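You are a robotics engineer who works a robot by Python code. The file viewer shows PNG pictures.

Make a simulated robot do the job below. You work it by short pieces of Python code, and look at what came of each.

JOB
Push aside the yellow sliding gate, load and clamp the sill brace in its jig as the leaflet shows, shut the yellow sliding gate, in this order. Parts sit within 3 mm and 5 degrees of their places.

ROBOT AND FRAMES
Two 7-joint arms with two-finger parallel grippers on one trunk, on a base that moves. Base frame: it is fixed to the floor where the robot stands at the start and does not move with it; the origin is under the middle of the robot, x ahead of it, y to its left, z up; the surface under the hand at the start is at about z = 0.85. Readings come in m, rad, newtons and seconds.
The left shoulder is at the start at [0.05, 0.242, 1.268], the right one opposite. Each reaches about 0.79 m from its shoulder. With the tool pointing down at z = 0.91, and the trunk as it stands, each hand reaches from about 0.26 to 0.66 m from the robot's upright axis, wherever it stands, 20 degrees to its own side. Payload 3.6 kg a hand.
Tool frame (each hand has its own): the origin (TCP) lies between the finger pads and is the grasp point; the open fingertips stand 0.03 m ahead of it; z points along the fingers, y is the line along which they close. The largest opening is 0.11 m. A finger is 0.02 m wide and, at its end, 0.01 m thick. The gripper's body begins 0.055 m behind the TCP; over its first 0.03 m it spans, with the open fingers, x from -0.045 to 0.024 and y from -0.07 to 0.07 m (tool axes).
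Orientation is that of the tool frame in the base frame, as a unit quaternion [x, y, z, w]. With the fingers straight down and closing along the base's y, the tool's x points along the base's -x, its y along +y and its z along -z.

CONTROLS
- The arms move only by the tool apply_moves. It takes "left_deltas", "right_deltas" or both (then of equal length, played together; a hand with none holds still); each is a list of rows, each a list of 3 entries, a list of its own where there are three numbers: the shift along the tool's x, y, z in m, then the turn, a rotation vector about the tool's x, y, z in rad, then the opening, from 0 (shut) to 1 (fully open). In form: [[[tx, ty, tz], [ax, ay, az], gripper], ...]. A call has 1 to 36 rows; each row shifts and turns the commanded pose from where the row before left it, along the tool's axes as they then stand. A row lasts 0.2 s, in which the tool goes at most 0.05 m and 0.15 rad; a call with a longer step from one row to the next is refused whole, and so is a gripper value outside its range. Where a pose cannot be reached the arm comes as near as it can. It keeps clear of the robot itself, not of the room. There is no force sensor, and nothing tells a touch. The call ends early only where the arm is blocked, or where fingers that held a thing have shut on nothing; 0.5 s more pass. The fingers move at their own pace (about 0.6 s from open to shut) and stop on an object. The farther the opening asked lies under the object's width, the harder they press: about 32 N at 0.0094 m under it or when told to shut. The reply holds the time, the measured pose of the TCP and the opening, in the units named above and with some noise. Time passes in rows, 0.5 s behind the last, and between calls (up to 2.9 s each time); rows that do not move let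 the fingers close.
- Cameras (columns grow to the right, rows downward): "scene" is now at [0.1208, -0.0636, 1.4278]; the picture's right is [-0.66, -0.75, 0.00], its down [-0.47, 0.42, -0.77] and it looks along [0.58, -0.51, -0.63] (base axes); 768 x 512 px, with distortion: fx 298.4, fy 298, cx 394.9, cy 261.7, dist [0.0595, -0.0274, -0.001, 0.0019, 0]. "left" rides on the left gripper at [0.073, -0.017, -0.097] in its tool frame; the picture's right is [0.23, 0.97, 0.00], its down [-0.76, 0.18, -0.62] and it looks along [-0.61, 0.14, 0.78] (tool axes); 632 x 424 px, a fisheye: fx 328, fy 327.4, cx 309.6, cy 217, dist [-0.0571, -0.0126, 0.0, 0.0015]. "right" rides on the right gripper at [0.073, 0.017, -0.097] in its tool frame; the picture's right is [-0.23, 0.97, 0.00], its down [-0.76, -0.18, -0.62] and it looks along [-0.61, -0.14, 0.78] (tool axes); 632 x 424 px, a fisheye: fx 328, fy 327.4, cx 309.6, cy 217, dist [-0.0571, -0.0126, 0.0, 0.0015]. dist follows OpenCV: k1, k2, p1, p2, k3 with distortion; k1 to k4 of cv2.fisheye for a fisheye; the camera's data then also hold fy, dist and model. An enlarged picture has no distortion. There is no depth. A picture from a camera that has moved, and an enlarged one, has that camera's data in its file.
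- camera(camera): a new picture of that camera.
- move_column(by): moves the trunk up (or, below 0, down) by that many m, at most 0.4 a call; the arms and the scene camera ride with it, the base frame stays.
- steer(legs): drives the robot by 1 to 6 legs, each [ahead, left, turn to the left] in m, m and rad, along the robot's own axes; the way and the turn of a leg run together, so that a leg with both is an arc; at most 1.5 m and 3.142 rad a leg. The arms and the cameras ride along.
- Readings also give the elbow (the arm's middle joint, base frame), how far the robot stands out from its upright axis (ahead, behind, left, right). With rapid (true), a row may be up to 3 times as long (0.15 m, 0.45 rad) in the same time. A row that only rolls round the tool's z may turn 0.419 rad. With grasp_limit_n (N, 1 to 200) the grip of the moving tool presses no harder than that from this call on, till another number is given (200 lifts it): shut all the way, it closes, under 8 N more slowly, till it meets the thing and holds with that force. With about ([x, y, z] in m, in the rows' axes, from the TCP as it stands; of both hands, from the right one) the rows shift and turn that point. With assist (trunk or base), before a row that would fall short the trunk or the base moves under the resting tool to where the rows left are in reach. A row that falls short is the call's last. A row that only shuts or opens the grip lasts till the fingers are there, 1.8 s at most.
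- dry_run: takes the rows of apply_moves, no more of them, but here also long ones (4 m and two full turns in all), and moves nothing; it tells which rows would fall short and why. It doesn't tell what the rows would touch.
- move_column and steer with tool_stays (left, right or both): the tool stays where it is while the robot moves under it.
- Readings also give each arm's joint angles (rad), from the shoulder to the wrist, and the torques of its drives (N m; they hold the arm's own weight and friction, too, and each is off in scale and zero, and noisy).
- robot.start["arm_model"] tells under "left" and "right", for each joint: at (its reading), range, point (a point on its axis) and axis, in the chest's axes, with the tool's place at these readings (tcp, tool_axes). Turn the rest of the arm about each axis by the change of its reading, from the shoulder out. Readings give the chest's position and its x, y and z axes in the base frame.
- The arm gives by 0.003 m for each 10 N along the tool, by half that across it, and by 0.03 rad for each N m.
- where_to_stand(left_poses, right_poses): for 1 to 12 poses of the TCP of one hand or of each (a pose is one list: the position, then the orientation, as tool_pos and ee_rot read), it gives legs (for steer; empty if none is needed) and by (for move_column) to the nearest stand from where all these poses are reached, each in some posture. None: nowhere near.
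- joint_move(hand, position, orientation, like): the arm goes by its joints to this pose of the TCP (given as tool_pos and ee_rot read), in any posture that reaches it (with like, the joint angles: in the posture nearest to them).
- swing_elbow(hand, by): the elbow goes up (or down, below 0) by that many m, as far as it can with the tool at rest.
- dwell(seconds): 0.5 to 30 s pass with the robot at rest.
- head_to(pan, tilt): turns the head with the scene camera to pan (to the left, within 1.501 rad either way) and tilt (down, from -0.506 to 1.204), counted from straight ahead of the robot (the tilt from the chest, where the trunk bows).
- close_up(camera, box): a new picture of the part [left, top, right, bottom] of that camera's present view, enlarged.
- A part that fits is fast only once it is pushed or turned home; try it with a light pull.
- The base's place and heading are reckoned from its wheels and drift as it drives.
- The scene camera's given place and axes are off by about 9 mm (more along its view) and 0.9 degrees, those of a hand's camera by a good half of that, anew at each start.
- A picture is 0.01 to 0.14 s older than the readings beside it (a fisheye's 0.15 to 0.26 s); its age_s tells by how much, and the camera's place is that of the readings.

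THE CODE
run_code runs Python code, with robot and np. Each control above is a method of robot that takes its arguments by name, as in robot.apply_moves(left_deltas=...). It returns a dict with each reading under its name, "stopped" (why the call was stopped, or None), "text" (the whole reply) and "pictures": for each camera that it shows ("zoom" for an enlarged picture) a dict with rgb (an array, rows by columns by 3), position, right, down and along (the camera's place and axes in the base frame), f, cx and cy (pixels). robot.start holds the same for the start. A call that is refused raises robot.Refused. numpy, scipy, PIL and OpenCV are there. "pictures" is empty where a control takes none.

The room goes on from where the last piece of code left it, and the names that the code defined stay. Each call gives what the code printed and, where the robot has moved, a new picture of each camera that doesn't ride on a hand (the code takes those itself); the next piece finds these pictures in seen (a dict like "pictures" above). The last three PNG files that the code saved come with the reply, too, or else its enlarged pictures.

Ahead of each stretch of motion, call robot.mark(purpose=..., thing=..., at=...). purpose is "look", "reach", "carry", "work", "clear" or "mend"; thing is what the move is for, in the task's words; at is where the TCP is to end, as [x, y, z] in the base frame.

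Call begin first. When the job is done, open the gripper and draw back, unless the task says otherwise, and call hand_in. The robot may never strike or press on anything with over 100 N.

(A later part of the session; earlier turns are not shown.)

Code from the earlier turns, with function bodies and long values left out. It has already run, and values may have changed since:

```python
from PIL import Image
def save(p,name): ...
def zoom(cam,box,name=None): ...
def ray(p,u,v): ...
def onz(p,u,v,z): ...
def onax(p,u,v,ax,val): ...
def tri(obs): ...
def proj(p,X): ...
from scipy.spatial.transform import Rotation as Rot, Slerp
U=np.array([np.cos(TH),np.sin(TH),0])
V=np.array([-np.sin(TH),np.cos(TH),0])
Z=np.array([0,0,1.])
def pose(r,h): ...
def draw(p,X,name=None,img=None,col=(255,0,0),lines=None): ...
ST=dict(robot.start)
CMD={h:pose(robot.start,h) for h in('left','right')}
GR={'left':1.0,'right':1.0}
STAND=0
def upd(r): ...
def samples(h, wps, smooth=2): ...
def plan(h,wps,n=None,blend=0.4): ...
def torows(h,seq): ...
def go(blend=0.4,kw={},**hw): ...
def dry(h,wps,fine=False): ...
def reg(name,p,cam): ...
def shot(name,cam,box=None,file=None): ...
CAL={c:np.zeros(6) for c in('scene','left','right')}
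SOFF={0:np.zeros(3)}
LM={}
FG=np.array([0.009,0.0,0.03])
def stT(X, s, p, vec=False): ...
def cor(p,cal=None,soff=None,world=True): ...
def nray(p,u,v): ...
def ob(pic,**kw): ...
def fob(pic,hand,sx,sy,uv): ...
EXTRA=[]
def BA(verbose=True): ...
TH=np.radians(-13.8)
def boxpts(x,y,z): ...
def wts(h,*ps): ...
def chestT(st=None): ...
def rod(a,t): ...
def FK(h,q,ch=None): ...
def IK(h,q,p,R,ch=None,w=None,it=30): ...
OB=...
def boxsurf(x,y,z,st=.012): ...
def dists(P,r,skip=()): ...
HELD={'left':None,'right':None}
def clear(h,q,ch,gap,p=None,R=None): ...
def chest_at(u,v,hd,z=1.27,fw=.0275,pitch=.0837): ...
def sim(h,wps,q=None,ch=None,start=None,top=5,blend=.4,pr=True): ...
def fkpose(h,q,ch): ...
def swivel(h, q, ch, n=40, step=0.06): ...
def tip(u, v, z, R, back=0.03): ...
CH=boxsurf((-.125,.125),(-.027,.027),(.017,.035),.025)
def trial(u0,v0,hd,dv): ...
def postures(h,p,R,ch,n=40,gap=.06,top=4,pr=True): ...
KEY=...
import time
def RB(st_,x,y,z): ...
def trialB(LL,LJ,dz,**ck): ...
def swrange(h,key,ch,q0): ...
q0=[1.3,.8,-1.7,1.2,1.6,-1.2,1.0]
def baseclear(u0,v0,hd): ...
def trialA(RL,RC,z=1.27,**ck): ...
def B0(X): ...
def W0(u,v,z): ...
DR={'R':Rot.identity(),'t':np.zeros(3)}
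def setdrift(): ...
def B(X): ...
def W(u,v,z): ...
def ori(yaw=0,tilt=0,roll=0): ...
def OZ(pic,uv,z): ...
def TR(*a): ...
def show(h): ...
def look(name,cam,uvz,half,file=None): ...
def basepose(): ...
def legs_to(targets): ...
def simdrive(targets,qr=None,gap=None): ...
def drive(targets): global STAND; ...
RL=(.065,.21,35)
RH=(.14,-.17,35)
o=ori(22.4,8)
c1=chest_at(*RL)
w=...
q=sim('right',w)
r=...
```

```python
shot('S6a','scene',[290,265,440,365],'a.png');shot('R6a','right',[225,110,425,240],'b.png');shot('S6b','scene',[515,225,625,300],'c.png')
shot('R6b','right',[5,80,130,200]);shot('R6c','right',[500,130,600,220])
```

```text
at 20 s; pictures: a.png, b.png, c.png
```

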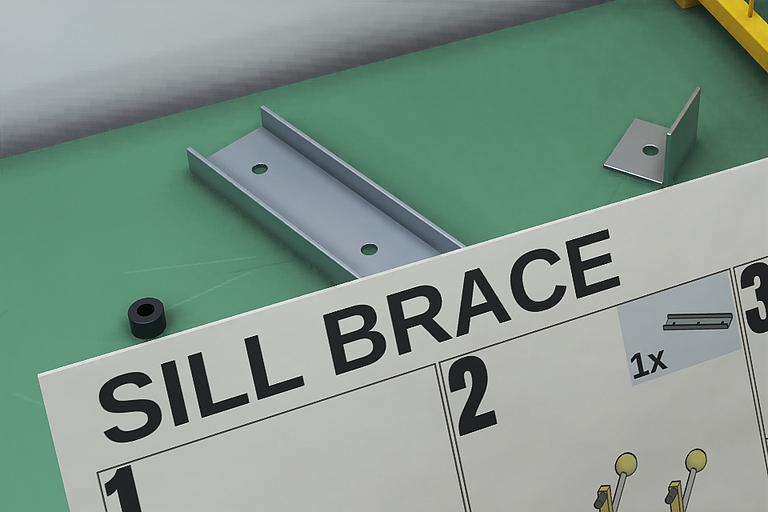

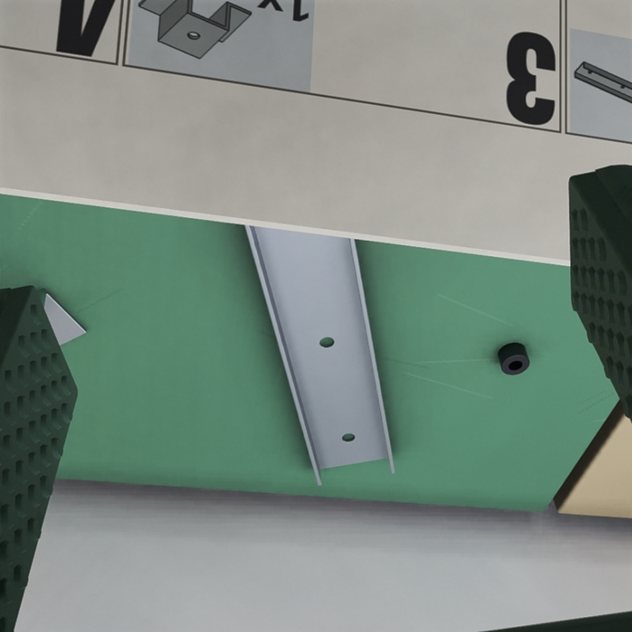

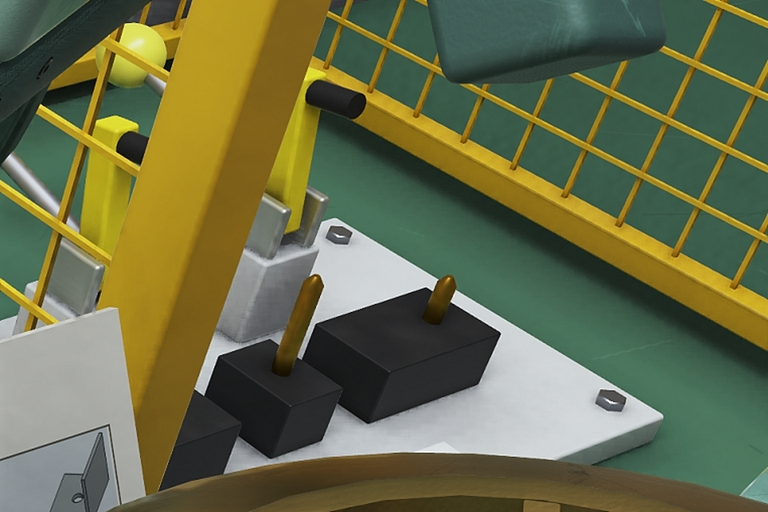

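```python
ob('S6a',chM=(369,249.5),chF=(260,169),ringB=(146.5,309),leafTL=(38,375),angAhole=(650.5,150))
ob('R6a',chM=(326.5,342),chF=(348.5,437),ringB=(515,365.5))
ob('L3c',chN=(316.5,161.5),chM=(338,366),chF=(356,536),ringB=(595.5,472))
ob('S6b',boltFR=(612,396.5),boltBR=(339,232),pinR=(448,276),pinM=(316,275),bRFR=(501,334),bRFL=(390,373),bRBL=(317,324),bMFR=(343,388),bMFL=(291,406),bMBL=(220,355),bLFR=(241,424),leafTR=(118,308))
fob('R6a','right',1,-1,(40,287));fob('R6a','right',-1,-1,(77,391));fob('R6a','right',1,1,(570,178));fob('R6a','right',-1,1,(573,304))
BA(False);setdrift()
def lm(*ks):
    for k in ks: print(k,B0(LM[k]))
print(SOFF,{k:v*1000 for k,v in CAL.items()},basepose());lm('chM','chF','ringB','pinM','bMFR','leafTL')
o=ori(22.4,8)
w=[(W(.70,.0,1.20),o,.075),(tip(.7815,.018,1.0,o),o)]
q=sim('right',w);dry('right',w+[(tip(.7815,.018,.856,o),o)],True)
q=sim('right',[(tip(.7815,.018,.856,o),o)],q,None,fkpose('right',q,None))
```

```text
rms 0.6055006325700913 worst [('R6a', ('right', 1, 1), 2.3, np.float64(0.9)), ('S4l', 'leafTR', 1.7, np.float64(2.0)), ('Rf1', ('right', -1, -1), 1.7, np.float64(0.7)), ('Rz1', 'boltFR', 1.6, np.float64(2.2)), ('Rf1', ('right', 1, -1), 1.6, np.float64(0.6)), ('S3j', 'bRBL', 1.3, np.float64(1.5))]
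{0: array([0., 0., 0.]), 1: array([ 0.0005,  0.0009, -0.0024])} {'scene': array([  4.0167,  -2.8657,  -2.4634,   4.7052,  -9.5092, -18.8221]), 'left': array([ 3.4147,  0.5113, -1.5232, -3.7563, -0.9944,  0.3015]), 'right': array([ -5.054 ,   3.5664,   6.8124,  -0.5221,   3.4052, -15.7512])} [ 0.0636  0.2078 34.807 ]
chM [0.7828 0.0182 0.8502]
chF [0.8704 0.0544 0.8508]
ringB [0.7768 0.1396 0.8608]
pinM [ 0.6486 -0.5384  0.9466]
bMFR [ 0.6286 -0.5538  0.895 ]
leafTL [0.5077 0.195  1.1151]
right 13 rows ikerr 0.0000 dq 0.30 q [ 0.73  1.04 -0.26  1.29  1.73 -2.12  0.83] margin [1.59 0.15 1.6  0.11 0.35 0.43 1.69] elbow [ 0.4943 -0.1059  1.1531] 
     elbow-leaf -26@12, upper-leaf -16@12, fore-leaf -16@12, elbow-cageL 13@6, upper-cageL 23@6
every row is in reach
right 6 rows ikerr 0.0000 dq 0.11 q [ 0.58  0.86 -0.25  1.06  1.39 -1.69  0.5 ] margin [1.73 1.26 2.31 1.03 1.15 0.77 2.19] elbow [ 0.4775 -0.0783  1.0987] 
     elbow-leaf -48@5, fore-leaf -42@3, upper-leaf -38@5, fingers-table 3@5, elbow-cageL 82@0
at 20 s; pictures: scene
```

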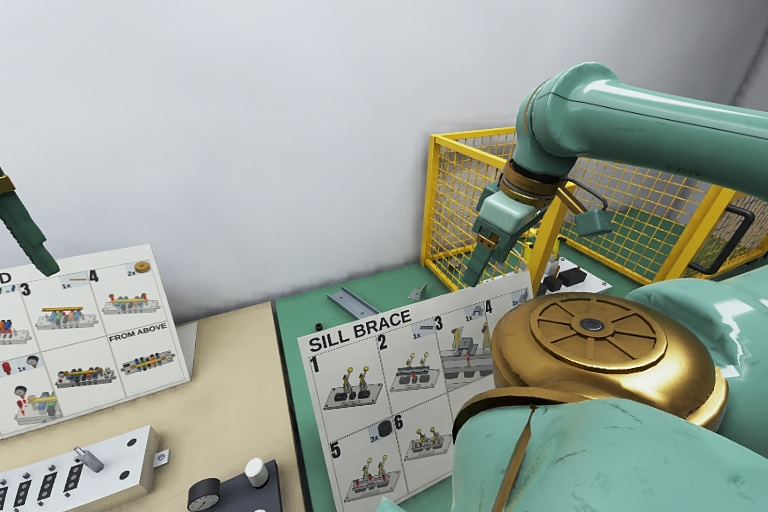

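```python
def simj(h,q1,q0=None,ch=None,gap=None,top=5,pr=True):
    q0=np.array(ST[h+'_joint angles'] if q0 is None else q0);ch=ch or chestT();worst={};tr=[]
    for i,s in enumerate(np.linspace(0,1,21)):
        q=q0+s*(np.array(q1)-q0);f=FK(h,q,ch);tr.append(np.r_[B(f[0]),np.degrees(np.arccos(-f[1][2,2])),B(f[2][3])])
        for k,d in clear(h,q,ch,gap or ST[h+'_finger_gap']).items():
            if d<worst.get(k,(9,))[0]: worst[k]=(d,i)
    if pr:
        print('joint path',np.round(q1,2),', '.join('%s-%s %.0f@%d'%(k[0],k[1],v[0]*1000,v[1]) for k,v in sorted(worst.items(),key=lambda kv:kv[1][0])[:top]));print(np.round(np.array(tr)[5::5],3))
    return min(v[0] for v in worst.values()),np.array(tr)
ch=chestT();pg=tip(.7828,.018,.856,o);pre=tip(.75,.015,1.19,o)
qg,e=IK('right',[1.3,.8,-1.7,1.2,1.6,-1.2,1.0],pg,o,ch,it=100)
for c in swivel('right',qg,ch,12,.15)[::3]:
    if c[2]<-1.3:
        print('grasp',np.round(c,2));q=sim('right',[(pre,o)],c,ch,(pg,o),top=3);simj('right',q)
```

```text
grasp [ 1.7   1.   -2.51  1.05  2.36 -0.82  0.24]
right 11 rows ikerr 0.0001 dq 0.14 q [ 2.71  1.19 -2.55  1.38  2.44 -1.86  0.83] margin [0.25 1.31 0.01 1.05 0.42 1.   2.17] elbow [ 0.475  -0.1433  1.37  ] 
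     fingers-table 12@0, elbow-cageL 59@6, upper-cageL 69@6
joint path [ 2.71  1.19 -2.55  1.38  2.44 -1.86  0.83] elbow-cageL 11@14, fore-cageL 19@12, upper-cageL 21@14, fingers-leaf 25@3, body-leaf 76@6
[[ 0.54  -0.053  1.161 23.078  0.283 -0.269  1.264]
 [ 0.612  0.004  1.135 26.552  0.383 -0.238  1.244]
 [ 0.679  0.04   1.146 18.293  0.455 -0.188  1.285]
 [ 0.746  0.013  1.22   7.986  0.475 -0.143  1.37 ]]
grasp [ 1.55  1.08 -2.18  1.05  2.15 -0.94  0.35]
right 11 rows ikerr 0.0000 dq 0.14 q [ 2.43  1.28 -2.12  1.38  2.39 -2.06  0.96] margin [0.54 1.23 0.35 1.05 0.47 0.8  2.04] elbow [ 0.4846 -0.1464  1.3361] 
     fingers-table 12@0, elbow-cageL 42@6, upper-cageL 52@6
joint path [ 2.43  1.28 -2.12  1.38  2.39 -2.06  0.96] elbow-cageL 11@15, fore-cageL 16@12, upper-cageL 21@15, fingers-leaf 37@3, body-cageL 88@3
[[ 0.542 -0.073  1.177 19.116  0.275 -0.27   1.278]
 [ 0.617 -0.036  1.156 21.055  0.367 -0.246  1.253]
 [ 0.686  0.001  1.165 15.296  0.443 -0.2    1.275]
 [ 0.746  0.013  1.22   7.986  0.485 -0.146  1.336]]
grasp [ 1.36  1.12 -1.84  1.05  2.   -1.06  0.42]
right 11 rows ikerr 0.0002 dq 0.14 q [ 2.1   1.31 -1.68  1.38  2.37 -2.21  1.06] margin [0.87 1.2  0.72 1.05 0.5  0.65 1.94] elbow [ 0.4918 -0.1441  1.312 ] 
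     fingers-table 12@0, elbow-cageL 36@6, elbow-leaf 38@0
joint path [ 2.1   1.31 -1.68  1.38  2.37 -2.21  1.06] elbow-cageL 11@16, fore-cageL 16@14, upper-cageL 21@16, fingers-leaf 49@3, body-cageL 86@4
[[ 0.544 -0.085  1.193 16.166  0.273 -0.27   1.293]
 [ 0.62  -0.062  1.181 16.683  0.36  -0.249  1.269]
 [ 0.689 -0.025  1.186 12.801  0.437 -0.205  1.276]
 [ 0.746  0.013  1.22   7.986  0.492 -0.144  1.312]]
grasp [ 1.15  1.13 -1.48  1.05  1.87 -1.18  0.46]
right 11 rows ikerr 0.0000 dq 0.16 q [ 1.83  1.31 -1.34  1.38  2.36 -2.34  1.14] margin [1.13 1.2  1.08 1.05 0.5  0.52 1.86] elbow [ 0.4973 -0.14    1.2944] 
     fingers-table 12@0, elbow-leaf 16@0, fore-leaf 20@0
joint path [ 1.83  1.31 -1.34  1.38  2.36 -2.34  1.14] elbow-cageL 11@16, fore-cageL 19@14, upper-cageL 21@16, fingers-leaf 56@2, body-cageL 88@5
[[ 0.545 -0.09   1.206 14.548  0.274 -0.268  1.306]
 [ 0.622 -0.074  1.203 14.341  0.36  -0.249  1.283]
 [ 0.691 -0.037  1.204 11.621  0.437 -0.205  1.279]
 [ 0.746  0.013  1.22   7.986  0.497 -0.14   1.294]]
at 20 s; pictures: none, as the robot has not moved
```

```python
KEY['chan']=((.7828,.018,.856),ori(22.4,8));KEY['angA']=((.778,-.171,.872),ori(-51,22));KEY['ringB']=((.777,.14,.856),ori(20,10))
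for st_ in [(.0636,.208,34.8),(.065,.27,35),(.05,.21,50),(.045,.19,60),(.05,.15,70),(.06,.10,80)]:
    ch=chest_at(*st_);print(st_,'base',round(baseclear(*st_),3),B(FK('right',q0,ch)[2][1]))
    for k in('chan','angA','ringB'):
        X,o=KEY[k]
        for qi in([-.6,2.0,-.3,1.2,2.2,-.7,.6],[1.55,1.08,-2.18,1.05,2.15,-.94,.35]):
            q,e=IK('right',qi,tip(*X,o),o,ch,it=150);d=clear('right',q,ch,.05);kk=min((k_ for k_ in d if k_[0] in('upper','elbow','fore')),key=d.get)
            print('    ',k,np.round(q,2),'err %.3f'%e,np.round(B(FK('right',q,ch)[2][3]),3),kk,round(d[kk],3))
```

```text
(0.0636, 0.208, 34.8) base 0.042 [0.2395 0.0362 1.2687]
     chan [-0.6   1.81  0.05  1.68  1.86 -0.89  0.66] err 0.122 [ 0.469 -0.173  1.308] ('elbow', 'cageL') 0.025
     chan [ 1.54  1.06 -2.17  1.03  2.16 -0.95  0.35] err 0.000 [ 0.528 -0.08   1.233] ('fore', 'leaf') 0.052
     angA [-0.6   1.68  0.02  1.38  1.58 -1.04  1.91] err 0.083 [ 0.453 -0.193  1.278] ('elbow', 'cageL') 0.009
     angA [ 1.7   1.26 -2.44  1.1   1.77 -0.9   1.74] err 0.000 [ 0.499 -0.139  1.252] ('fore', 'leaf') 0.046
     ringB [-0.6   1.96 -0.08  1.75  1.9  -0.83  0.79] err 0.235 [ 0.483 -0.147  1.342] ('elbow', 'cageL') 0.061
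     ringB [ 1.59  0.83 -2.23  1.07  2.06 -0.9   0.69] err 0.000 [ 0.547 -0.013  1.236] ('elbow', 'leaf') 0.06
(0.065, 0.27, 35) base 0.035 [0.2415 0.0988 1.2687]
     chan [-0.66  1.83  0.02  1.5   2.06 -0.83  0.38] err 0.091 [ 0.476 -0.106  1.307] ('fore', 'leaf') 0.068
     chan [ 1.5   1.16 -2.14  0.98  2.22 -0.95  0.18] err 0.000 [ 0.517 -0.046  1.231] ('fore', 'leaf') 0.046
     angA [-0.6   1.61  0.03  1.22  1.62 -0.99  1.69] err 0.071 [ 0.445 -0.14   1.26 ] ('fore', 'leaf') 0.033
     angA [ 1.61  1.32 -2.39  0.95  1.91 -0.83  1.47] err 0.000 [ 0.49  -0.09   1.243] ('fore', 'leaf') 0.038
     ringB [-0.6   1.82  0.07  1.72  1.83 -0.91  0.78] err 0.142 [ 0.473 -0.108  1.311] ('fore', 'leaf') 0.063
     ringB [ 1.6   0.99 -2.24  1.14  2.04 -0.88  0.6 ] err 0.000 [0.539 0.005 1.24 ] ('fore', 'leaf') 0.061
(0.05, 0.21, 50) base 0.027 [0.2648 0.0903 1.2687]
     chan [-1.1   1.79  0.22  1.16  2.4  -0.72  0.14] err 0.000 [ 0.548 -0.043  1.271] ('fore', 'leaf') 0.084
     chan [ 1.57  1.47 -2.23  1.16  2.13 -0.88  0.29] err 0.000 [ 0.534 -0.068  1.246] ('fore', 'leaf') 0.064
     angA [-0.82  1.85 -0.51  1.13  2.38 -0.43  1.31] err 0.000 [ 0.544 -0.05   1.293] ('fore', 'leaf') 0.086
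     angA [ 1.62  1.68 -2.31  1.13  1.7  -0.88  1.65] err 0.000 [ 0.495 -0.121  1.25 ] ('fore', 'leaf') 0.043
     ringB [-0.84  2.03 -0.05  1.49  2.12 -0.55  0.66] err 0.053 [0.561 0.005 1.327] ('fore', 'leaf') 0.11
     ringB [ 1.66  1.28 -2.3   1.28  1.93 -0.85  0.73] err 0.000 [ 0.56  -0.013  1.25 ] ('fore', 'leaf') 0.077
(0.045, 0.19, 60) base 0.031 [0.2774 0.1094 1.2687]
     chan [-0.17  1.71 -0.84  1.22  2.51 -0.63  0.02] err 0.000 [ 0.559 -0.026  1.285] ('fore', 'leaf') 0.097
     chan [ 1.63  1.71 -2.29  1.22  2.1  -0.86  0.28] err 0.000 [ 0.536 -0.066  1.25 ] ('fore', 'leaf') 0.068
     angA [-0.27  1.77 -1.2   1.16  2.61 -0.35  1.09] err 0.000 [ 0.557 -0.028  1.297] ('fore', 'cageL') 0.09
     angA [ 1.59  1.9  -2.31  1.16  1.7  -0.85  1.61] err 0.000 [ 0.498 -0.113  1.254] ('fore', 'leaf') 0.047
     ringB [-0.87  1.84 -0.06  1.36  2.17 -0.57  0.57] err 0.000 [0.579 0.03  1.292] ('fore', 'leaf') 0.107
     ringB [ 1.69  1.53 -2.31  1.36  1.86 -0.85  0.76] err 0.000 [ 0.564 -0.017  1.25 ] ('upper', 'leaf') 0.079
(0.05, 0.15, 70) base 0.025 [0.2928 0.111  1.2687]
     chan [ 0.27  1.79 -1.49  1.31  2.82 -0.48 -0.22] err 0.000 [ 0.583 -0.001  1.307] ('upper', 'leaf') 0.117
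     chan [ 1.67  1.95 -2.28  1.31  1.99 -0.89  0.37] err 0.000 [ 0.54  -0.08   1.248] ('fore', 'leaf') 0.068
     angA [ 0.35  1.79 -1.93  1.24  2.81 -0.25  0.91] err 0.000 [ 0.577 -0.016  1.306] ('fore', 'cageL') 0.09
     angA [ 1.2   1.96 -2.31  1.24  1.89 -0.55  1.58] err 0.000 [ 0.538 -0.083  1.294] ('fore', 'leaf') 0.084
     ringB [-0.34  1.81 -0.71  1.44  2.23 -0.44  0.54] err 0.000 [0.596 0.045 1.31 ] ('upper', 'leaf') 0.116
     ringB [ 1.71  1.76 -2.29  1.44  1.77 -0.89  0.84] err 0.000 [ 0.572 -0.03   1.248] ('upper', 'leaf') 0.077
(0.06, 0.1, 80) base 0.028 [0.3059 0.1038 1.2687]
     chan [ 0.73  1.88 -2.01  1.39  2.85 -0.41 -0.25] err 0.000 [ 0.597 -0.001  1.317] ('upper', 'leaf') 0.119
     chan [ 1.58  2.12 -2.26  1.39  1.96 -0.82  0.42] err 0.000 [ 0.554 -0.088  1.26 ] ('fore', 'leaf') 0.082
     angA [-0.81  1.64 -0.3   0.93  2.2  -0.86  1.89] err 0.251 [0.618 0.075 1.254] ('upper', 'leaf') 0.082
     angA [ 0.83  1.91 -2.43  1.33  2.63 -0.19  1.06] err 0.000 [ 0.589 -0.022  1.316] ('fore', 'cageL') 0.09
     ringB [-0.04  1.84 -1.17  1.51  2.41 -0.3   0.42] err 0.000 [0.612 0.068 1.325] ('upper', 'leaf') 0.122
     ringB [ 1.63  1.93 -2.24  1.51  1.72 -0.87  0.92] err 0.000 [ 0.585 -0.038  1.253] ('upper', 'leaf') 0.079
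at 20 s; pictures: none, as the robot has not moved
```

```python
qn=ST['right_joint angles']
for st_ in [(.04,.19,58),(.04,.17,65),(.045,.14,72)]:
    print('==',st_);simdrive([st_]);ch=chest_at(*st_)
    for k in('chan','angA','ringB'):
        X,o=KEY[k];pre=tip(X[0]-.05,X[1]+(.08 if k=='angA' else 0),1.17,o)
        print(k,'plain',end=' ');sim('right',[(pre,o),(tip(*X,o),o)],qn,ch,fkpose('right',qn,ch),top=4)
        qg,e=IK('right',[.8,1.8,-1.8,1.25,2.2,-.6,.5],tip(*X,o),o,ch,it=150)
        qp=sim('right',[(pre,o)],qg,ch,(tip(*X,o),o),pr=False);print('   qg',np.round(qg,2),'qp',np.round(qp,2),'jclear %.3f'%simj('right',qp,qn,ch,pr=False)[0])
```

```text
== (0.04, 0.19, 58)
drive end [ 0.04  0.19 58.  ] base clear 0.029 [(('right', 'fingers', 'leaf'), 0.056), (('right', 'body', 'cageL'), 0.11), (('right', 'fingers', 'cageL'), 0.115), (('right', 'elbow', 'cageL'), 0.119)]
chan plain right 16 rows ikerr 0.0000 dq 0.16 q [ 1.25  1.62 -1.97  1.18  2.18 -0.83  0.25] margin [1.58 0.12 0.6  0.12 0.34 1.   2.16] elbow [ 0.5377 -0.0598  1.2538] 
     fingers-table 3@15, fingers-leaf 56@0, elbow-cageL 62@9, fore-leaf 70@15
   qg [ 0.91  1.62 -1.65  1.18  2.21 -0.82  0.23] qp [ 0.89  2.16 -0.93  1.6   2.44 -1.67  0.69] jclear 0.057
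angA plain right 23 rows ikerr 0.0001 dq 0.14 q [ 1.16  1.76 -2.09  1.13  1.88 -0.7   1.56] margin [1.58 0.08 0.48 0.09 0.34 1.08 1.09] elbow [ 0.5135 -0.095   1.272 ] 
     fingers-table 16@22, fingers-cageL 45@22, body-cageL 53@22, fingers-leaf 55@1
   qg [ 0.58  1.73 -1.69  1.13  2.05 -0.57  1.48] qp [ 0.51  2.45 -1.11  1.7   2.28 -1.2   1.71] jclear 0.056
ringB plain right 16 rows ikerr 0.0002 dq 0.14 q [ 0.8   1.48 -1.31  1.31  1.81 -0.96  0.78] margin [1.59 0.13 1.26 0.11 0.35 1.   1.81] elbow [ 0.553  -0.0262  1.2306] 
     fingers-table 2@15, body-beige 54@15, fingers-leaf 56@0, elbow-leaf 57@15
   qg [ 0.87  1.48 -1.39  1.31  1.82 -0.95  0.77] qp [ 1.07  1.8  -0.75  1.71  2.32 -2.04  1.3 ] jclear 0.057
== (0.04, 0.17, 65)
drive end [ 0.04  0.17 65.  ] base clear 0.027 [(('right', 'fingers', 'leaf'), 0.056), (('right', 'elbow', 'cageL'), 0.09), (('right', 'upper', 'cageL'), 0.1), (('right', 'fore', 'cageL'), 0.1)]
chan plain right 16 rows ikerr 0.0000 dq 0.17 q [ 1.67  1.81 -2.32  1.23  2.08 -0.88  0.3 ] margin [1.3  0.11 0.25 0.11 0.34 1.01 2.17] elbow [ 0.5356 -0.0679  1.2481] 
     fingers-table 3@15, fingers-leaf 56@0, elbow-cageL 59@9, fore-leaf 66@15
   qg [ 0.93  1.72 -1.83  1.22  2.35 -0.69  0.13] qp [ 0.79  2.37 -1.1   1.63  2.55 -1.44  0.5 ] jclear 0.056
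angA plain right 24 rows ikerr 0.0001 dq 0.16 q [ 1.56  1.97 -2.32  1.16  1.72 -0.81  1.61] margin [1.41 0.   0.24 0.09 0.34 1.08 1.1 ] elbow [ 0.5018 -0.1096  1.2588] 
     fingers-table 16@23, fingers-cageL 45@23, fore-leaf 52@23, body-cageL 53@23
   qg [ 0.56  1.78 -1.91  1.16  2.33 -0.41  1.29] qp [ 0.53  2.56 -1.3   1.73  2.33 -1.09  1.62] jclear 0.054
ringB plain right 15 rows ikerr 0.0002 dq 0.15 q [ 1.02  1.61 -1.68  1.36  1.88 -0.82  0.75] margin [1.59 0.13 0.89 0.11 0.35 1.08 1.86] elbow [ 0.5665 -0.0127  1.2565] 
     fingers-table 2@14, body-beige 54@14, fingers-leaf 56@0, fingers-beige 60@12
   qg [ 0.82  1.61 -1.49  1.36  1.89 -0.81  0.75] qp [ 0.86  2.11 -0.81  1.75  2.36 -1.68  1.09] jclear 0.056
== (0.045, 0.14, 72)
drive end [ 0.045  0.14  72.   ] base clear 0.025 [(('right', 'fingers', 'leaf'), 0.056), (('right', 'elbow', 'cageL'), 0.069), (('right', 'upper', 'cageL'), 0.079), (('right', 'fore', 'cageL'), 0.079)]
chan plain right 16 rows ikerr 0.0000 dq 0.16 q [ 1.94  2.08 -2.31  1.29  1.84 -1.09  0.43] margin [1.03 0.08 0.26 0.11 0.34 1.01 2.17] elbow [ 0.5209 -0.0936  1.2124] 
     fingers-table 3@15, elbow-leaf 31@15, fore-leaf 34@15, upper-leaf 41@15
   qg [ 0.98  1.82 -2.    1.29  2.45 -0.59  0.06] qp [ 0.72  2.53 -1.26  1.68  2.65 -1.29  0.37] jclear 0.056
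angA plain right 24 rows ikerr 0.0002 dq 0.12 q [ 2.06  2.37 -2.11  1.23  1.35 -1.3   1.62] margin [0.9  0.   0.46 0.09 0.34 0.85 0.94] elbow [ 0.4551 -0.1382  1.1726] 
     fore-leaf -18@23, elbow-leaf 12@23, fingers-table 16@23, upper-leaf 22@23
   qg [ 0.69  1.83 -2.18  1.23  2.53 -0.3   1.14] qp [ 1.04  2.56 -1.31  1.78  2.13 -1.57  1.93] jclear 0.056
ringB plain right 15 rows ikerr 0.0001 dq 0.14 q [ 1.25  1.73 -1.96  1.42  1.87 -0.76  0.79] margin [1.59 0.12 0.6  0.11 0.35 1.08 1.86] elbow [ 0.578  -0.0117  1.2674] 
     fingers-table 2@14, body-beige 54@14, fingers-leaf 56@0, fingers-beige 60@12
   qg [ 0.78  1.71 -1.58  1.42  1.94 -0.67  0.74] qp [ 0.77  2.32 -0.95  1.8   2.42 -1.44  0.95] jclear 0.056
at 20 s; pictures: none, as the robot has not moved
```

```python
RL=(.035,.195,57)
simdrive([RL])
r=drive([RL]);setdrift()
o=ori(22.4,8)
w=[(tip(.70,.035,1.17,o),o,.075),(tip(.765,.015,1.09,o),o,.075)]
q=sim('right',w)
if not r['stopped']:
    r=go(right=w)
    sim('right',[(tip(.7828,.018,.856,o),o)])
    shot('R7','right',file='a.png');shot('R7w','right',[60,0,560,20],'b.png');look('R7c','right',(.7828,.018,.852),110,'c.png')
```

```text
drive end [ 0.035  0.195 57.   ] base clear 0.034 [(('right', 'fingers', 'leaf'), 0.056), (('right', 'body', 'cageL'), 0.11), (('right', 'fingers', 'cageL'), 0.115), (('right', 'elbow', 'cageL'), 0.129)]
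stopped None base [ 0.0379  0.2005 56.8086] stand 2
right uvz [0.5212 0.0704 1.2033] tip [0.5257 0.0749 1.174 ] err mm [0. 0. 0.] rot err [0. 0. 0.] gap 0.0743 elbow [ 0.3251 -0.1904  1.3421] 
  q [1.395, 2.459, -0.97, 2.429, 2.534, -1.791, 0.838] tau [-2.99, 3.01, 4.35, -2.75, -0.03, 0.19, 0.03] chest [0.0528 0.2231 1.2712] t 21.5
right 10 rows ikerr 0.0001 dq 0.15 q [ 1.24  1.94 -1.23  1.47  2.21 -1.68  0.66] margin [1.58 0.12 1.33 0.11 0.35 1.03 2.11] elbow [ 0.4755 -0.1212  1.3132] 
     fingers-leaf 55@0, elbow-cageL 71@7, upper-cageL 81@7, fore-cageL 81@7, elbow-leaf 134@9
right uvz [0.7608 0.0126 1.1208] tip [0.7647 0.0141 1.0911] err mm [-0.3 -0.8  1.1] rot err [-0.0022 -0.0016 -0.0002] gap 0.0743 elbow [ 0.4714 -0.1236  1.3136] 
  q [1.227, 1.946, -1.218, 1.48, 2.21, -1.677, 0.668] tau [1.36, 7.35, 6.69, -0.62, -0.03, 0.06, 0.07] chest [0.0524 0.2234 1.2712] t 24.6
right 8 rows ikerr 0.0000 dq 0.14 q [ 1.16  1.59 -1.89  1.14  2.22 -0.84  0.2 ] margin [1.72 0.63 0.68 1.04 0.65 1.23 2.36] elbow [ 0.534  -0.0522  1.252 ] 
     fingers-table 3@7, fore-leaf 67@7, elbow-leaf 72@7, elbow-cageL 74@0, upper-leaf 80@7
at 25 s; pictures: scene, a.png, b.png, c.png
```

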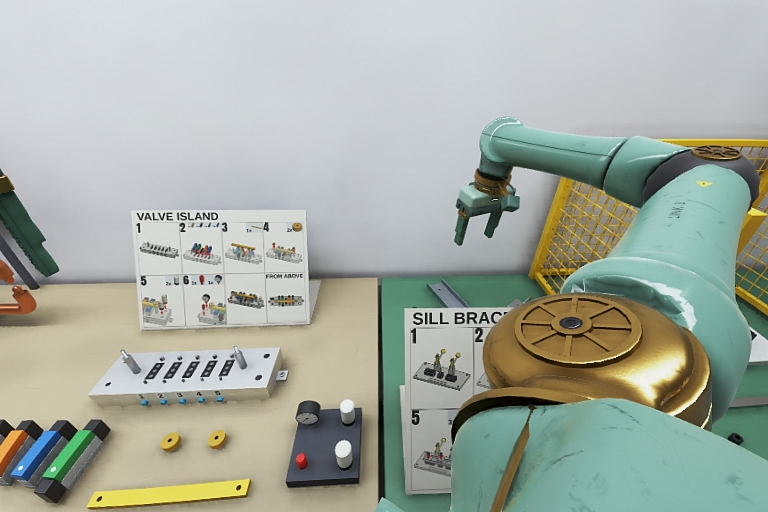

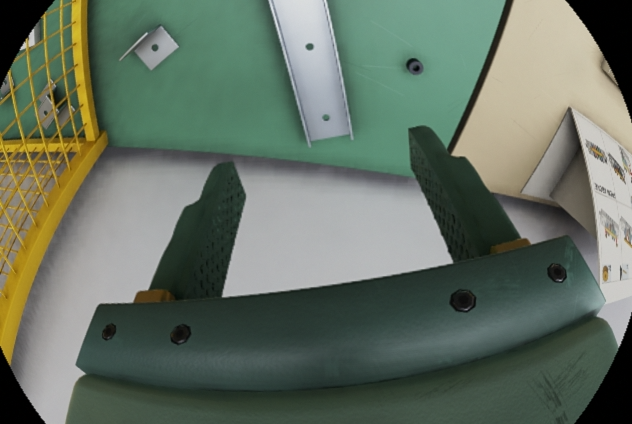

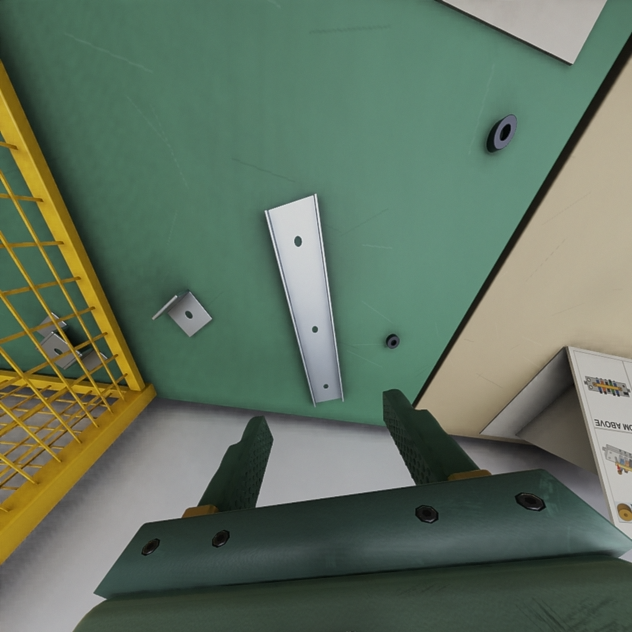

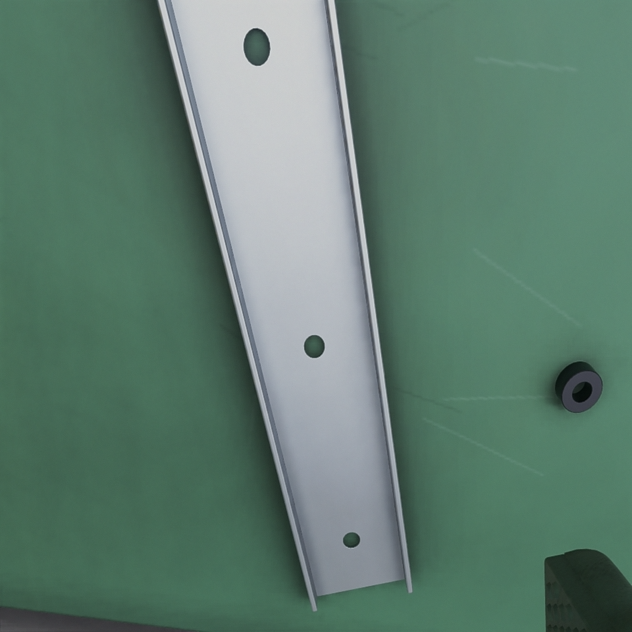

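```python
look('R7a','right',(.79,-.16,.86),42,'a.png');shot('R7b','right',[420,0,470,6],'b.png');shot('S7a','scene',[385,180,535,330],'c.png')
ob('R7c',chN=(257,47),chM=(314.5,346.5),chF=(351.5,540),ringB=(582,391))
ob('R7w',angAhole=(188.5,314.5),hathole=(57,352))
print('ringC',OZ('R7w',(506,132),.861),'foot',OZ('R7w',(572,64),.851),OZ('R7w',(440,2),.851),OZ('R7w',(607,0),.851))
```

```text
ringC [0.5879 0.1603 0.861 ] foot [0.5476 0.1938 0.851 ] [0.547  0.0707 0.851 ] [0.5231 0.1949 0.851 ]
at 25 s; pictures: a.png, b.png, c.png
```

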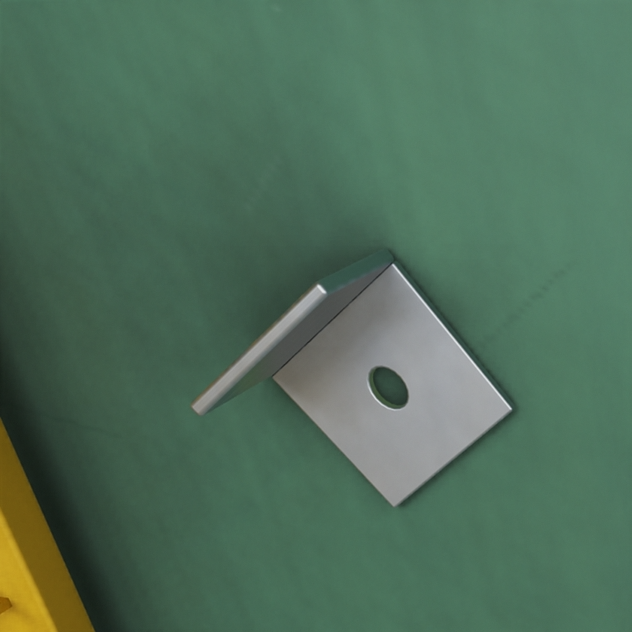

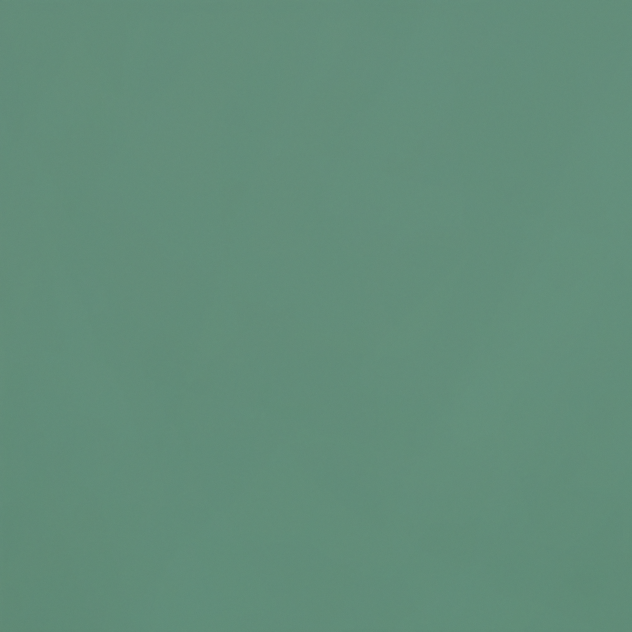

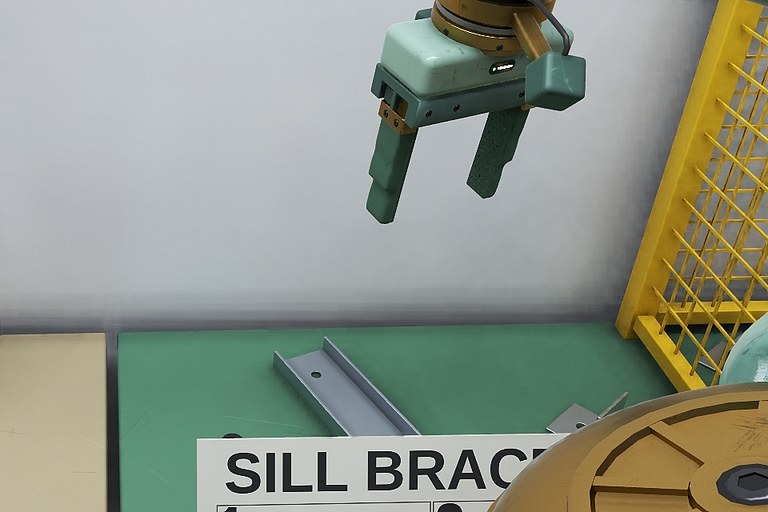

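```python
ob('R7a',angAhole=(388.5,387.5),angAtl=(321,287),angAtr=(196,410),angAfl=(512,409),angAfr=(395,506))
ob('S6a',angAtl=(669,131),angAtr=(699,88),angAfl=(604,164),angAfr=(638,119))
ob('S7a',chF=(316,375),leafTL=(197,438))
ob('R7w',hathole=None,angAhole=None)
fob('S7a','right',-1,-1,(467,182));fob('S7a','right',1,-1,(484,199))
EXTRA.append(lambda lm:np.array([lm['chM'][2]-lm[k][2] for k in('chN','chF')]+[lm['angAhole'][2]-lm[k][2] for k in('angAfl','angAfr','angBhole','angBfl','angBfr')]+[lm['angAtl'][2]-lm[k][2] for k in('angAtr','angBtl','angBtr')]+[lm['ringA'][2]-lm['ringB'][2]])/.0004)
t0=time.time();BA(False);setdrift();print(time.time()-t0)
print(SOFF,{k:v*1000 for k,v in CAL.items()},FG,basepose());lm('chN','chM','chF','ringB','ringA','angAhole','angAtl','angAtr','angAfl','angAfr','pinM','bMFR')
hs=np.array([OZ('R7c',uv,.852) for uv in [(257,47),(314.5,346.5),(351.5,540)]]);print(hs,np.linalg.norm(np.diff(hs,axis=0),axis=1),np.degrees(np.arctan2(*(hs[2]-hs[0])[1::-1])))
print('flange top',TR(('R7c',(314,610)),('S6a',(263,107))),TR(('R7c',(409,591)),('S6a',(189,148))))
print('hole dia',np.linalg.norm(OZ('R7c',(243.5,47),.852)-OZ('R7c',(270.5,47),.852)))
```

```text
rms 0.6284130111808309 worst [('R6a', ('right', 1, 1), 2.3, np.float64(0.9)), ('S4l', 'leafTR', 1.7, np.float64(2.0)), ('Rf1', ('right', -1, -1), 1.7, np.float64(0.6)), ('Rf1', ('right', 1, -1), 1.6, np.float64(0.6)), ('Rz1', 'boltFR', 1.5, np.float64(2.0)), ('Sf', ('right', -1, -1), 1.4, np.float64(1.0))]
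5.6306469440460205
{0: array([0., 0., 0.]), 1: array([ 0.0004,  0.0007, -0.0021]), 2: array([ 0.0004, -0.0005,  0.0004])} {'scene': array([  3.8341,  -2.829 ,  -2.5761,   4.8673,  -8.9223, -18.5853]), 'left': array([ 3.4576,  0.7182, -1.5579, -2.6509, -1.1742,  0.1215]), 'right': array([ -5.0472,   3.6602,   6.7708,  -0.2116,   3.3659, -15.5537])} [0.0095 0.0012 0.0294] [ 0.0381  0.199  56.9687]
chN [ 0.693  -0.0184  0.8518]
chM [0.7812 0.0179 0.8517]
chF [0.8692 0.0543 0.8517]
ringB [0.7759 0.1392 0.861 ]
ringA [ 0.4189 -0.4186  0.8609]
angAhole [ 0.7933 -0.1612  0.8526]
angAtl [ 0.764  -0.1552  0.8897]
angAtr [ 0.7943 -0.191   0.8896]
angAfl [ 0.7929 -0.1302  0.8526]
angAfr [ 0.8232 -0.1668  0.8525]
pinM [ 0.6483 -0.5385  0.9468]
bMFR [ 0.6282 -0.5539  0.8953]
[[ 0.6928 -0.0185  0.852 ]
 [ 0.7809  0.0178  0.852 ]
 [ 0.8688  0.054   0.852 ]] [0.0953 0.0951] 22.400743145383025
flange top (array([0.9063, 0.0404, 0.8662]), array([0.2, 0.2])) (array([0.8859, 0.0894, 0.8666]), array([0.7, 0.7]))
hole dia 0.009321999809321132
at 25 s; pictures: none, as the robot has not moved
```

```python
OB['table']=((.314,-1.4,.78),(.98,1.6,.850))
o=ori(22.4,8)
w=[(tip(.779,.017,.92,o),o,.075),(tip(.781,.0178,.855,o),o,.072,.08)]
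q=sim('right',w)
robot.mark(purpose='reach',thing='sill brace channel',at=w[-1][0].tolist())
r=go(right=w)
shot('R8','right',file='a.png');shot('R8a','right',[220,90,420,230],'b.png');shot('R8w','right',[170,0,430,10],'c.png')
```

```text
right 11 rows ikerr 0.0002 dq 0.13 q [ 1.16  1.6  -1.89  1.15  2.21 -0.83  0.21] margin [1.72 0.63 0.68 1.04 0.66 1.23 2.36] elbow [ 0.5341 -0.0539  1.2528] 
     fingers-table 4@10, fore-leaf 67@10, elbow-leaf 73@10, elbow-cageL 74@0, upper-leaf 81@10
right uvz [0.7765 0.0165 0.8854] tip [0.7803 0.018  0.8557] err mm [-0.6  0.3  0.7] rot err [-0.0035  0.0022  0.0026] gap 0.0714 elbow [ 0.5332 -0.0575  1.2504] 
  q [1.084, 1.609, -1.803, 1.171, 2.192, -0.84, 0.229] tau [4.26, 9.83, 3.78, -2.01, -0.13, 0.2, 0.11] chest [0.0527 0.2221 1.2712] t 27.0
at 27 s; pictures: scene, a.png, b.png, c.png
```

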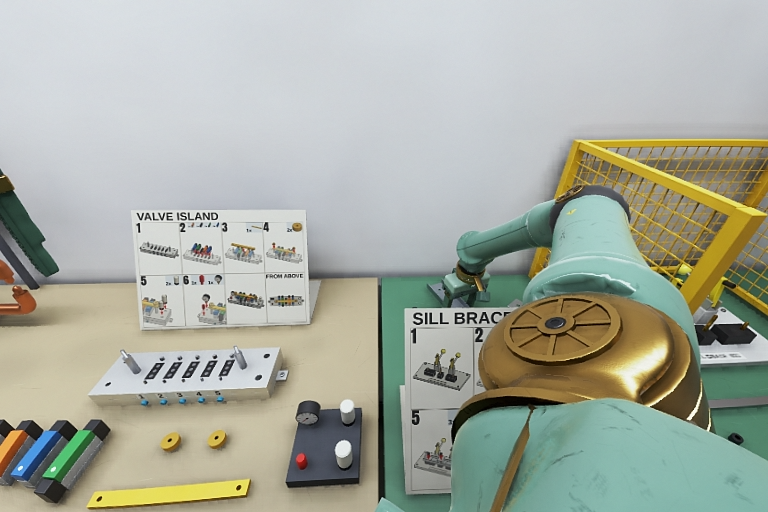

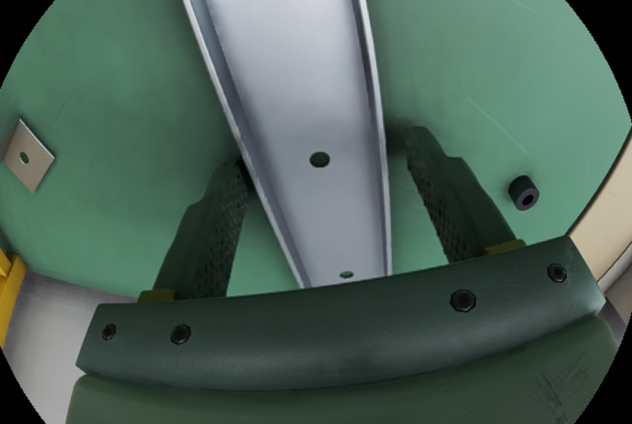

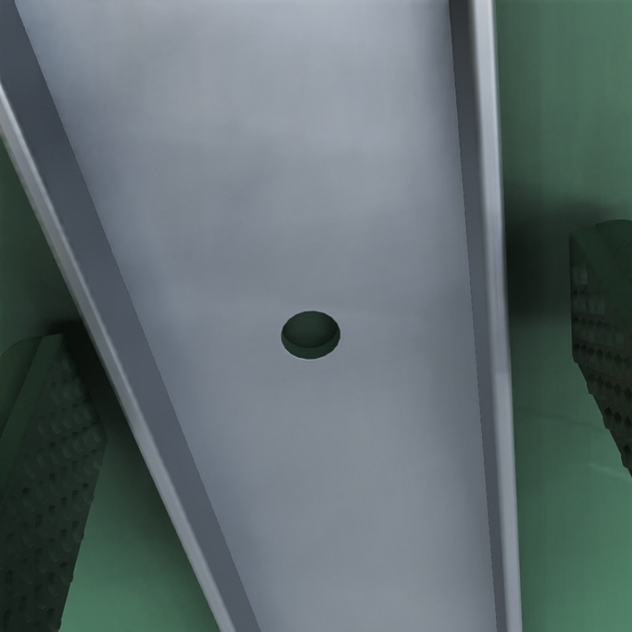

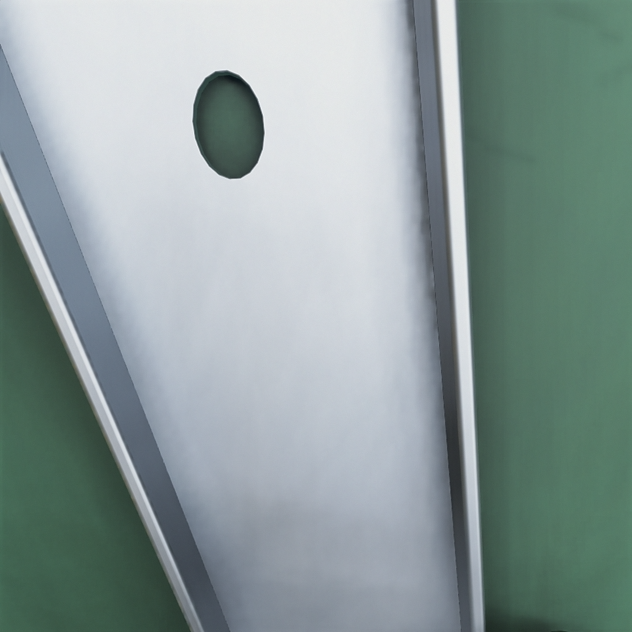

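```python
ob('R8a',chM=(310.5,335));ob('R8w',chN=(228.5,125));ob('R8',chF=(346.5,274.5),ringB=(527.5,200),angAhole=(24.5,158))
def grip(gap,h='right',**kw):
    r=upd(robot.apply_moves(**{h+'_deltas':[[[0,0,0],[0,0,0],gap/.11]]},**kw));GR[h]=gap/.11;print('stopped',r['stopped']);show(h);return r
r=grip(.04)
def holes(n):
    a=shot(n+'M','right',[270,110,370,210]);b=shot(n+'N','right',[170,0,430,10]);c=shot(n+'F','right',[297,225,397,325])
    Image.fromarray(np.hstack([b['rgb'],a['rgb'],c['rgb']]).astype(np.uint8)).save('a.png')
holes('R9')
BA(False);setdrift();print(SOFF,{k:v*1000 for k,v in CAL.items()},FG);lm('chM','pinM','bMFR')
HELD['right']=Rot.from_euler('y',8,degrees=True).apply(boxsurf((-.125,.125),(-.0275,.0275),(-.011,.0055),.025))+[0,0,.03]
P,R=pose(ST,'right');print(B(P+R.apply(HELD['right'])).min(0),B(P+R.apply(HELD['right'])).max(0))
bp=basepose();o=ori(22.4,8)
w=[(tip(.779,.018,.92,o),o,None,.1),(tip(.74,.03,1.18,ori(40,8)),ori(40,8)),(RB(bp,.14,-.47,1.215),ori(90+bp[2]-35,8))]
q=sim('right',w);simdrive([(.03,.17,35),(.04,-.13,35),RH],q);ch=chest_at(*RH);o2=ori(90,8)
sim('right',[(tip(.62,-.538,1.06,o2),o2),(tip(.648,-.538,.97,o2),o2),(tip(.648,-.538,.90,o2),o2)],q,ch,fkpose('right',q,ch),top=8)
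```

```text
stopped None
right uvz [0.7749 0.0182 0.8861] tip [0.7787 0.0197 0.8564] err mm [-2.3  1.9  1.4] rot err [-0.0028  0.0003  0.0026] gap 0.0556 elbow [ 0.5332 -0.0575  1.2504] 
  q [1.084, 1.609, -1.803, 1.173, 2.192, -0.84, 0.23] tau [4.24, 9.42, 3.81, -2.24, 0.02, 0.32, -0.02] chest [0.0516 0.2201 1.2697] t 27.7
rms 0.6951081609722598 worst [('R6a', ('right', 1, 1), 2.4, np.float64(0.9)), ('R7c', 'chN', 2.0, np.float64(1.6)), ('R7c', 'ringB', 1.9, np.float64(1.7)), ('Rz1', 'boltFR', 1.8, np.float64(2.5)), ('S4l', 'leafTR', 1.7, np.float64(2.0)), ('R7c', 'chM', 1.7, np.float64(1.4))]
{0: array([0., 0., 0.]), 1: array([ 0.0003,  0.0007, -0.0018]), 2: array([ 0.0001, -0.0003,  0.0005])} {'scene': array([  3.7102,  -2.7063,  -2.9275,   6.0034,  -8.6011, -18.2653]), 'left': array([ 3.6571,  0.7133, -1.9057, -4.2198, -2.4143,  0.0226]), 'right': array([ -4.7792,   3.4528,   6.3747,  -2.8577,   1.7707, -16.2623])} [0.0095 0.0012 0.0291]
chM [0.7827 0.0176 0.852 ]
pinM [ 0.6487 -0.5392  0.9473]
bMFR [ 0.6287 -0.5546  0.8957]
[ 0.6524 -0.0535  0.8506] [0.9044 0.0933 0.8676]
right 22 rows ikerr 0.0001 dq 0.14 q [ 1.49  2.34 -0.98  2.31  2.86 -2.17 -0.11] margin [1.47 0.22 0.77 0.2  0.   0.69 2.47] elbow [ 0.3592 -0.1899  1.3165] 
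     fingers-table 8@0, held-leaf 62@18, fingers-leaf 66@19, fore-leaf 68@0, elbow-cageL 71@13
drive end [ 0.14 -0.17 35.  ] base clear 0.035 [(('right', 'body', 'cageL'), 0.02), (('right', 'fingers', 'cageL'), 0.032), (('right', 'held', 'cageL'), 0.035), (('right', 'flange', 'cageL'), 0.052)]
right 11 rows ikerr 0.0002 dq 0.15 q [ 2.18  2.16 -2.26  1.75  1.87 -1.62 -0.78] margin [0.79 0.23 0.31 0.21 0.04 0.69 2.22] elbow [ 0.3721 -0.6348  1.1758] 
     fingers-blocks 3@10, body-padR 11@10, body-armR 15@10, held-padL 22@7, held-padR 22@7, held-postL 24@9, held-postR 25@9, held-plate 28@10
at 28 s; pictures: scene, a.png
```

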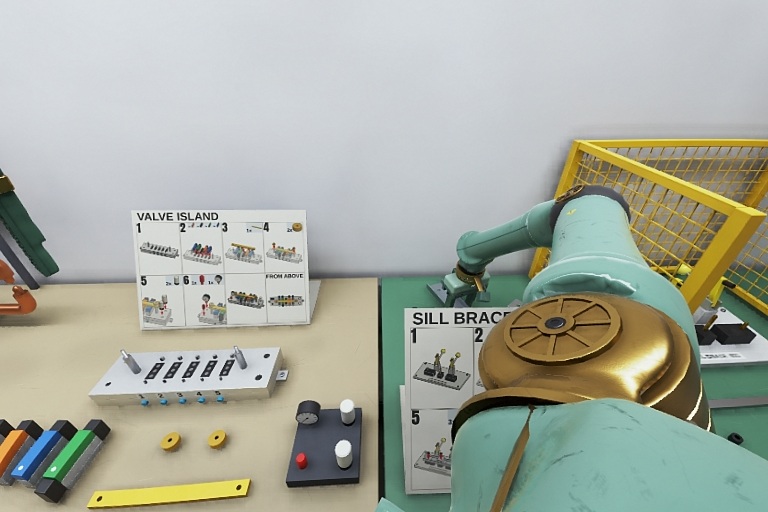

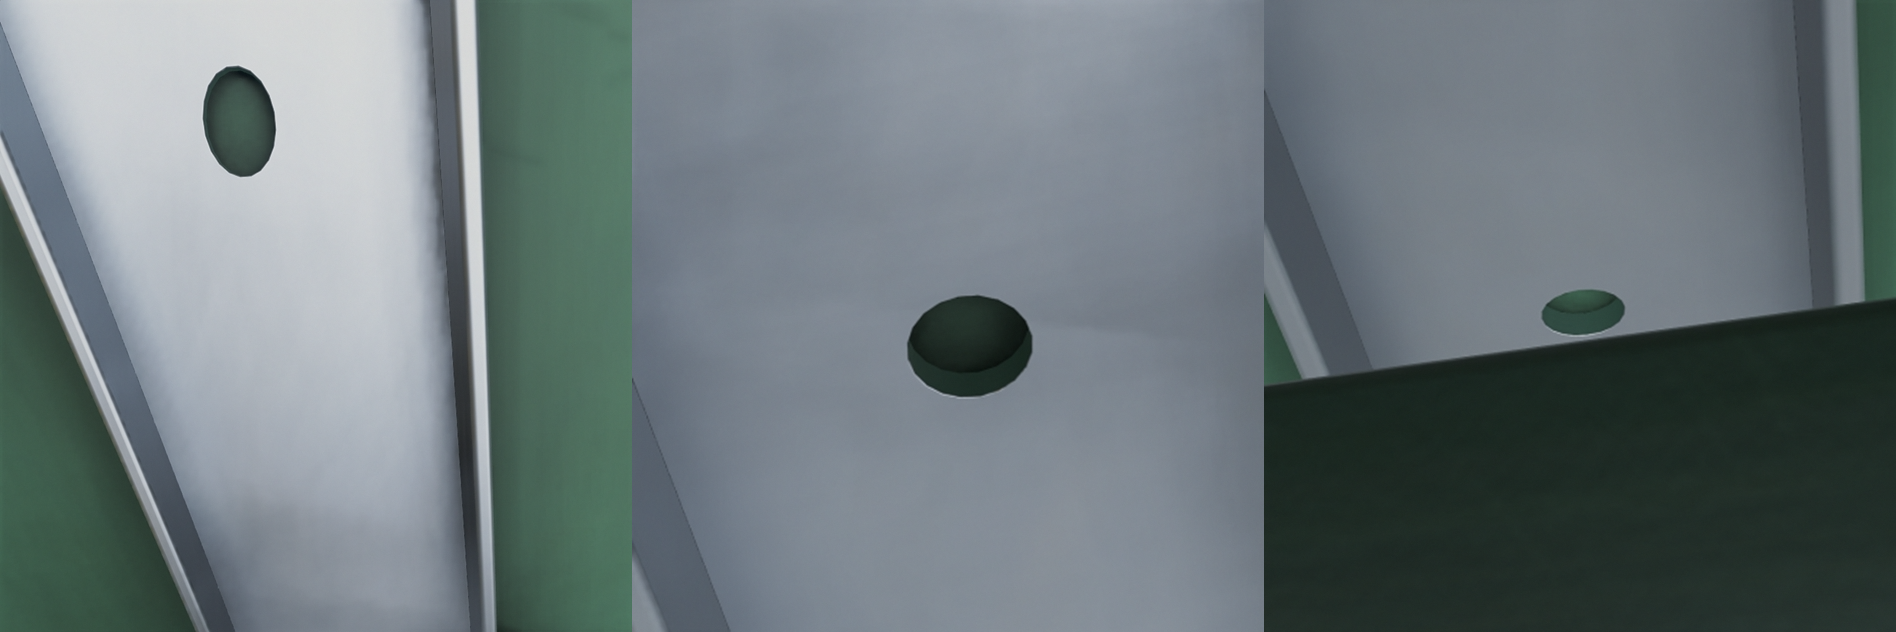

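```python
w=[(tip(.779,.018,.92,o),o,None,.1),(tip(.74,.03,1.18,ori(40,8)),ori(40,8)),(RB(bp,.145,-.47,1.21),ori(90+bp[2]-35,12))]
q=sim('right',w);dry('right',w,True)
TRIP=[(.015,.18,33),(.025,-.13,33),RH]
simdrive(TRIP,q)
```

```text
right 22 rows ikerr 0.0001 dq 0.14 q [ 1.54  2.34 -1.03  2.29  2.85 -2.14 -0.16] margin [1.43 0.23 0.77 0.22 0.01 0.73 2.47] elbow [ 0.3598 -0.1913  1.3057] 
     fingers-table 8@0, held-leaf 53@21, fingers-leaf 62@19, fore-leaf 68@0, elbow-cageL 69@14
every row is in reach
drive end [ 0.14 -0.17 35.  ] base clear 0.036 [(('right', 'body', 'cageL'), 0.041), (('right', 'held', 'cageL'), 0.042), (('right', 'held', 'leaf'), 0.049), (('right', 'fingers', 'cageL'), 0.054)]
at 28 s; pictures: scene
```

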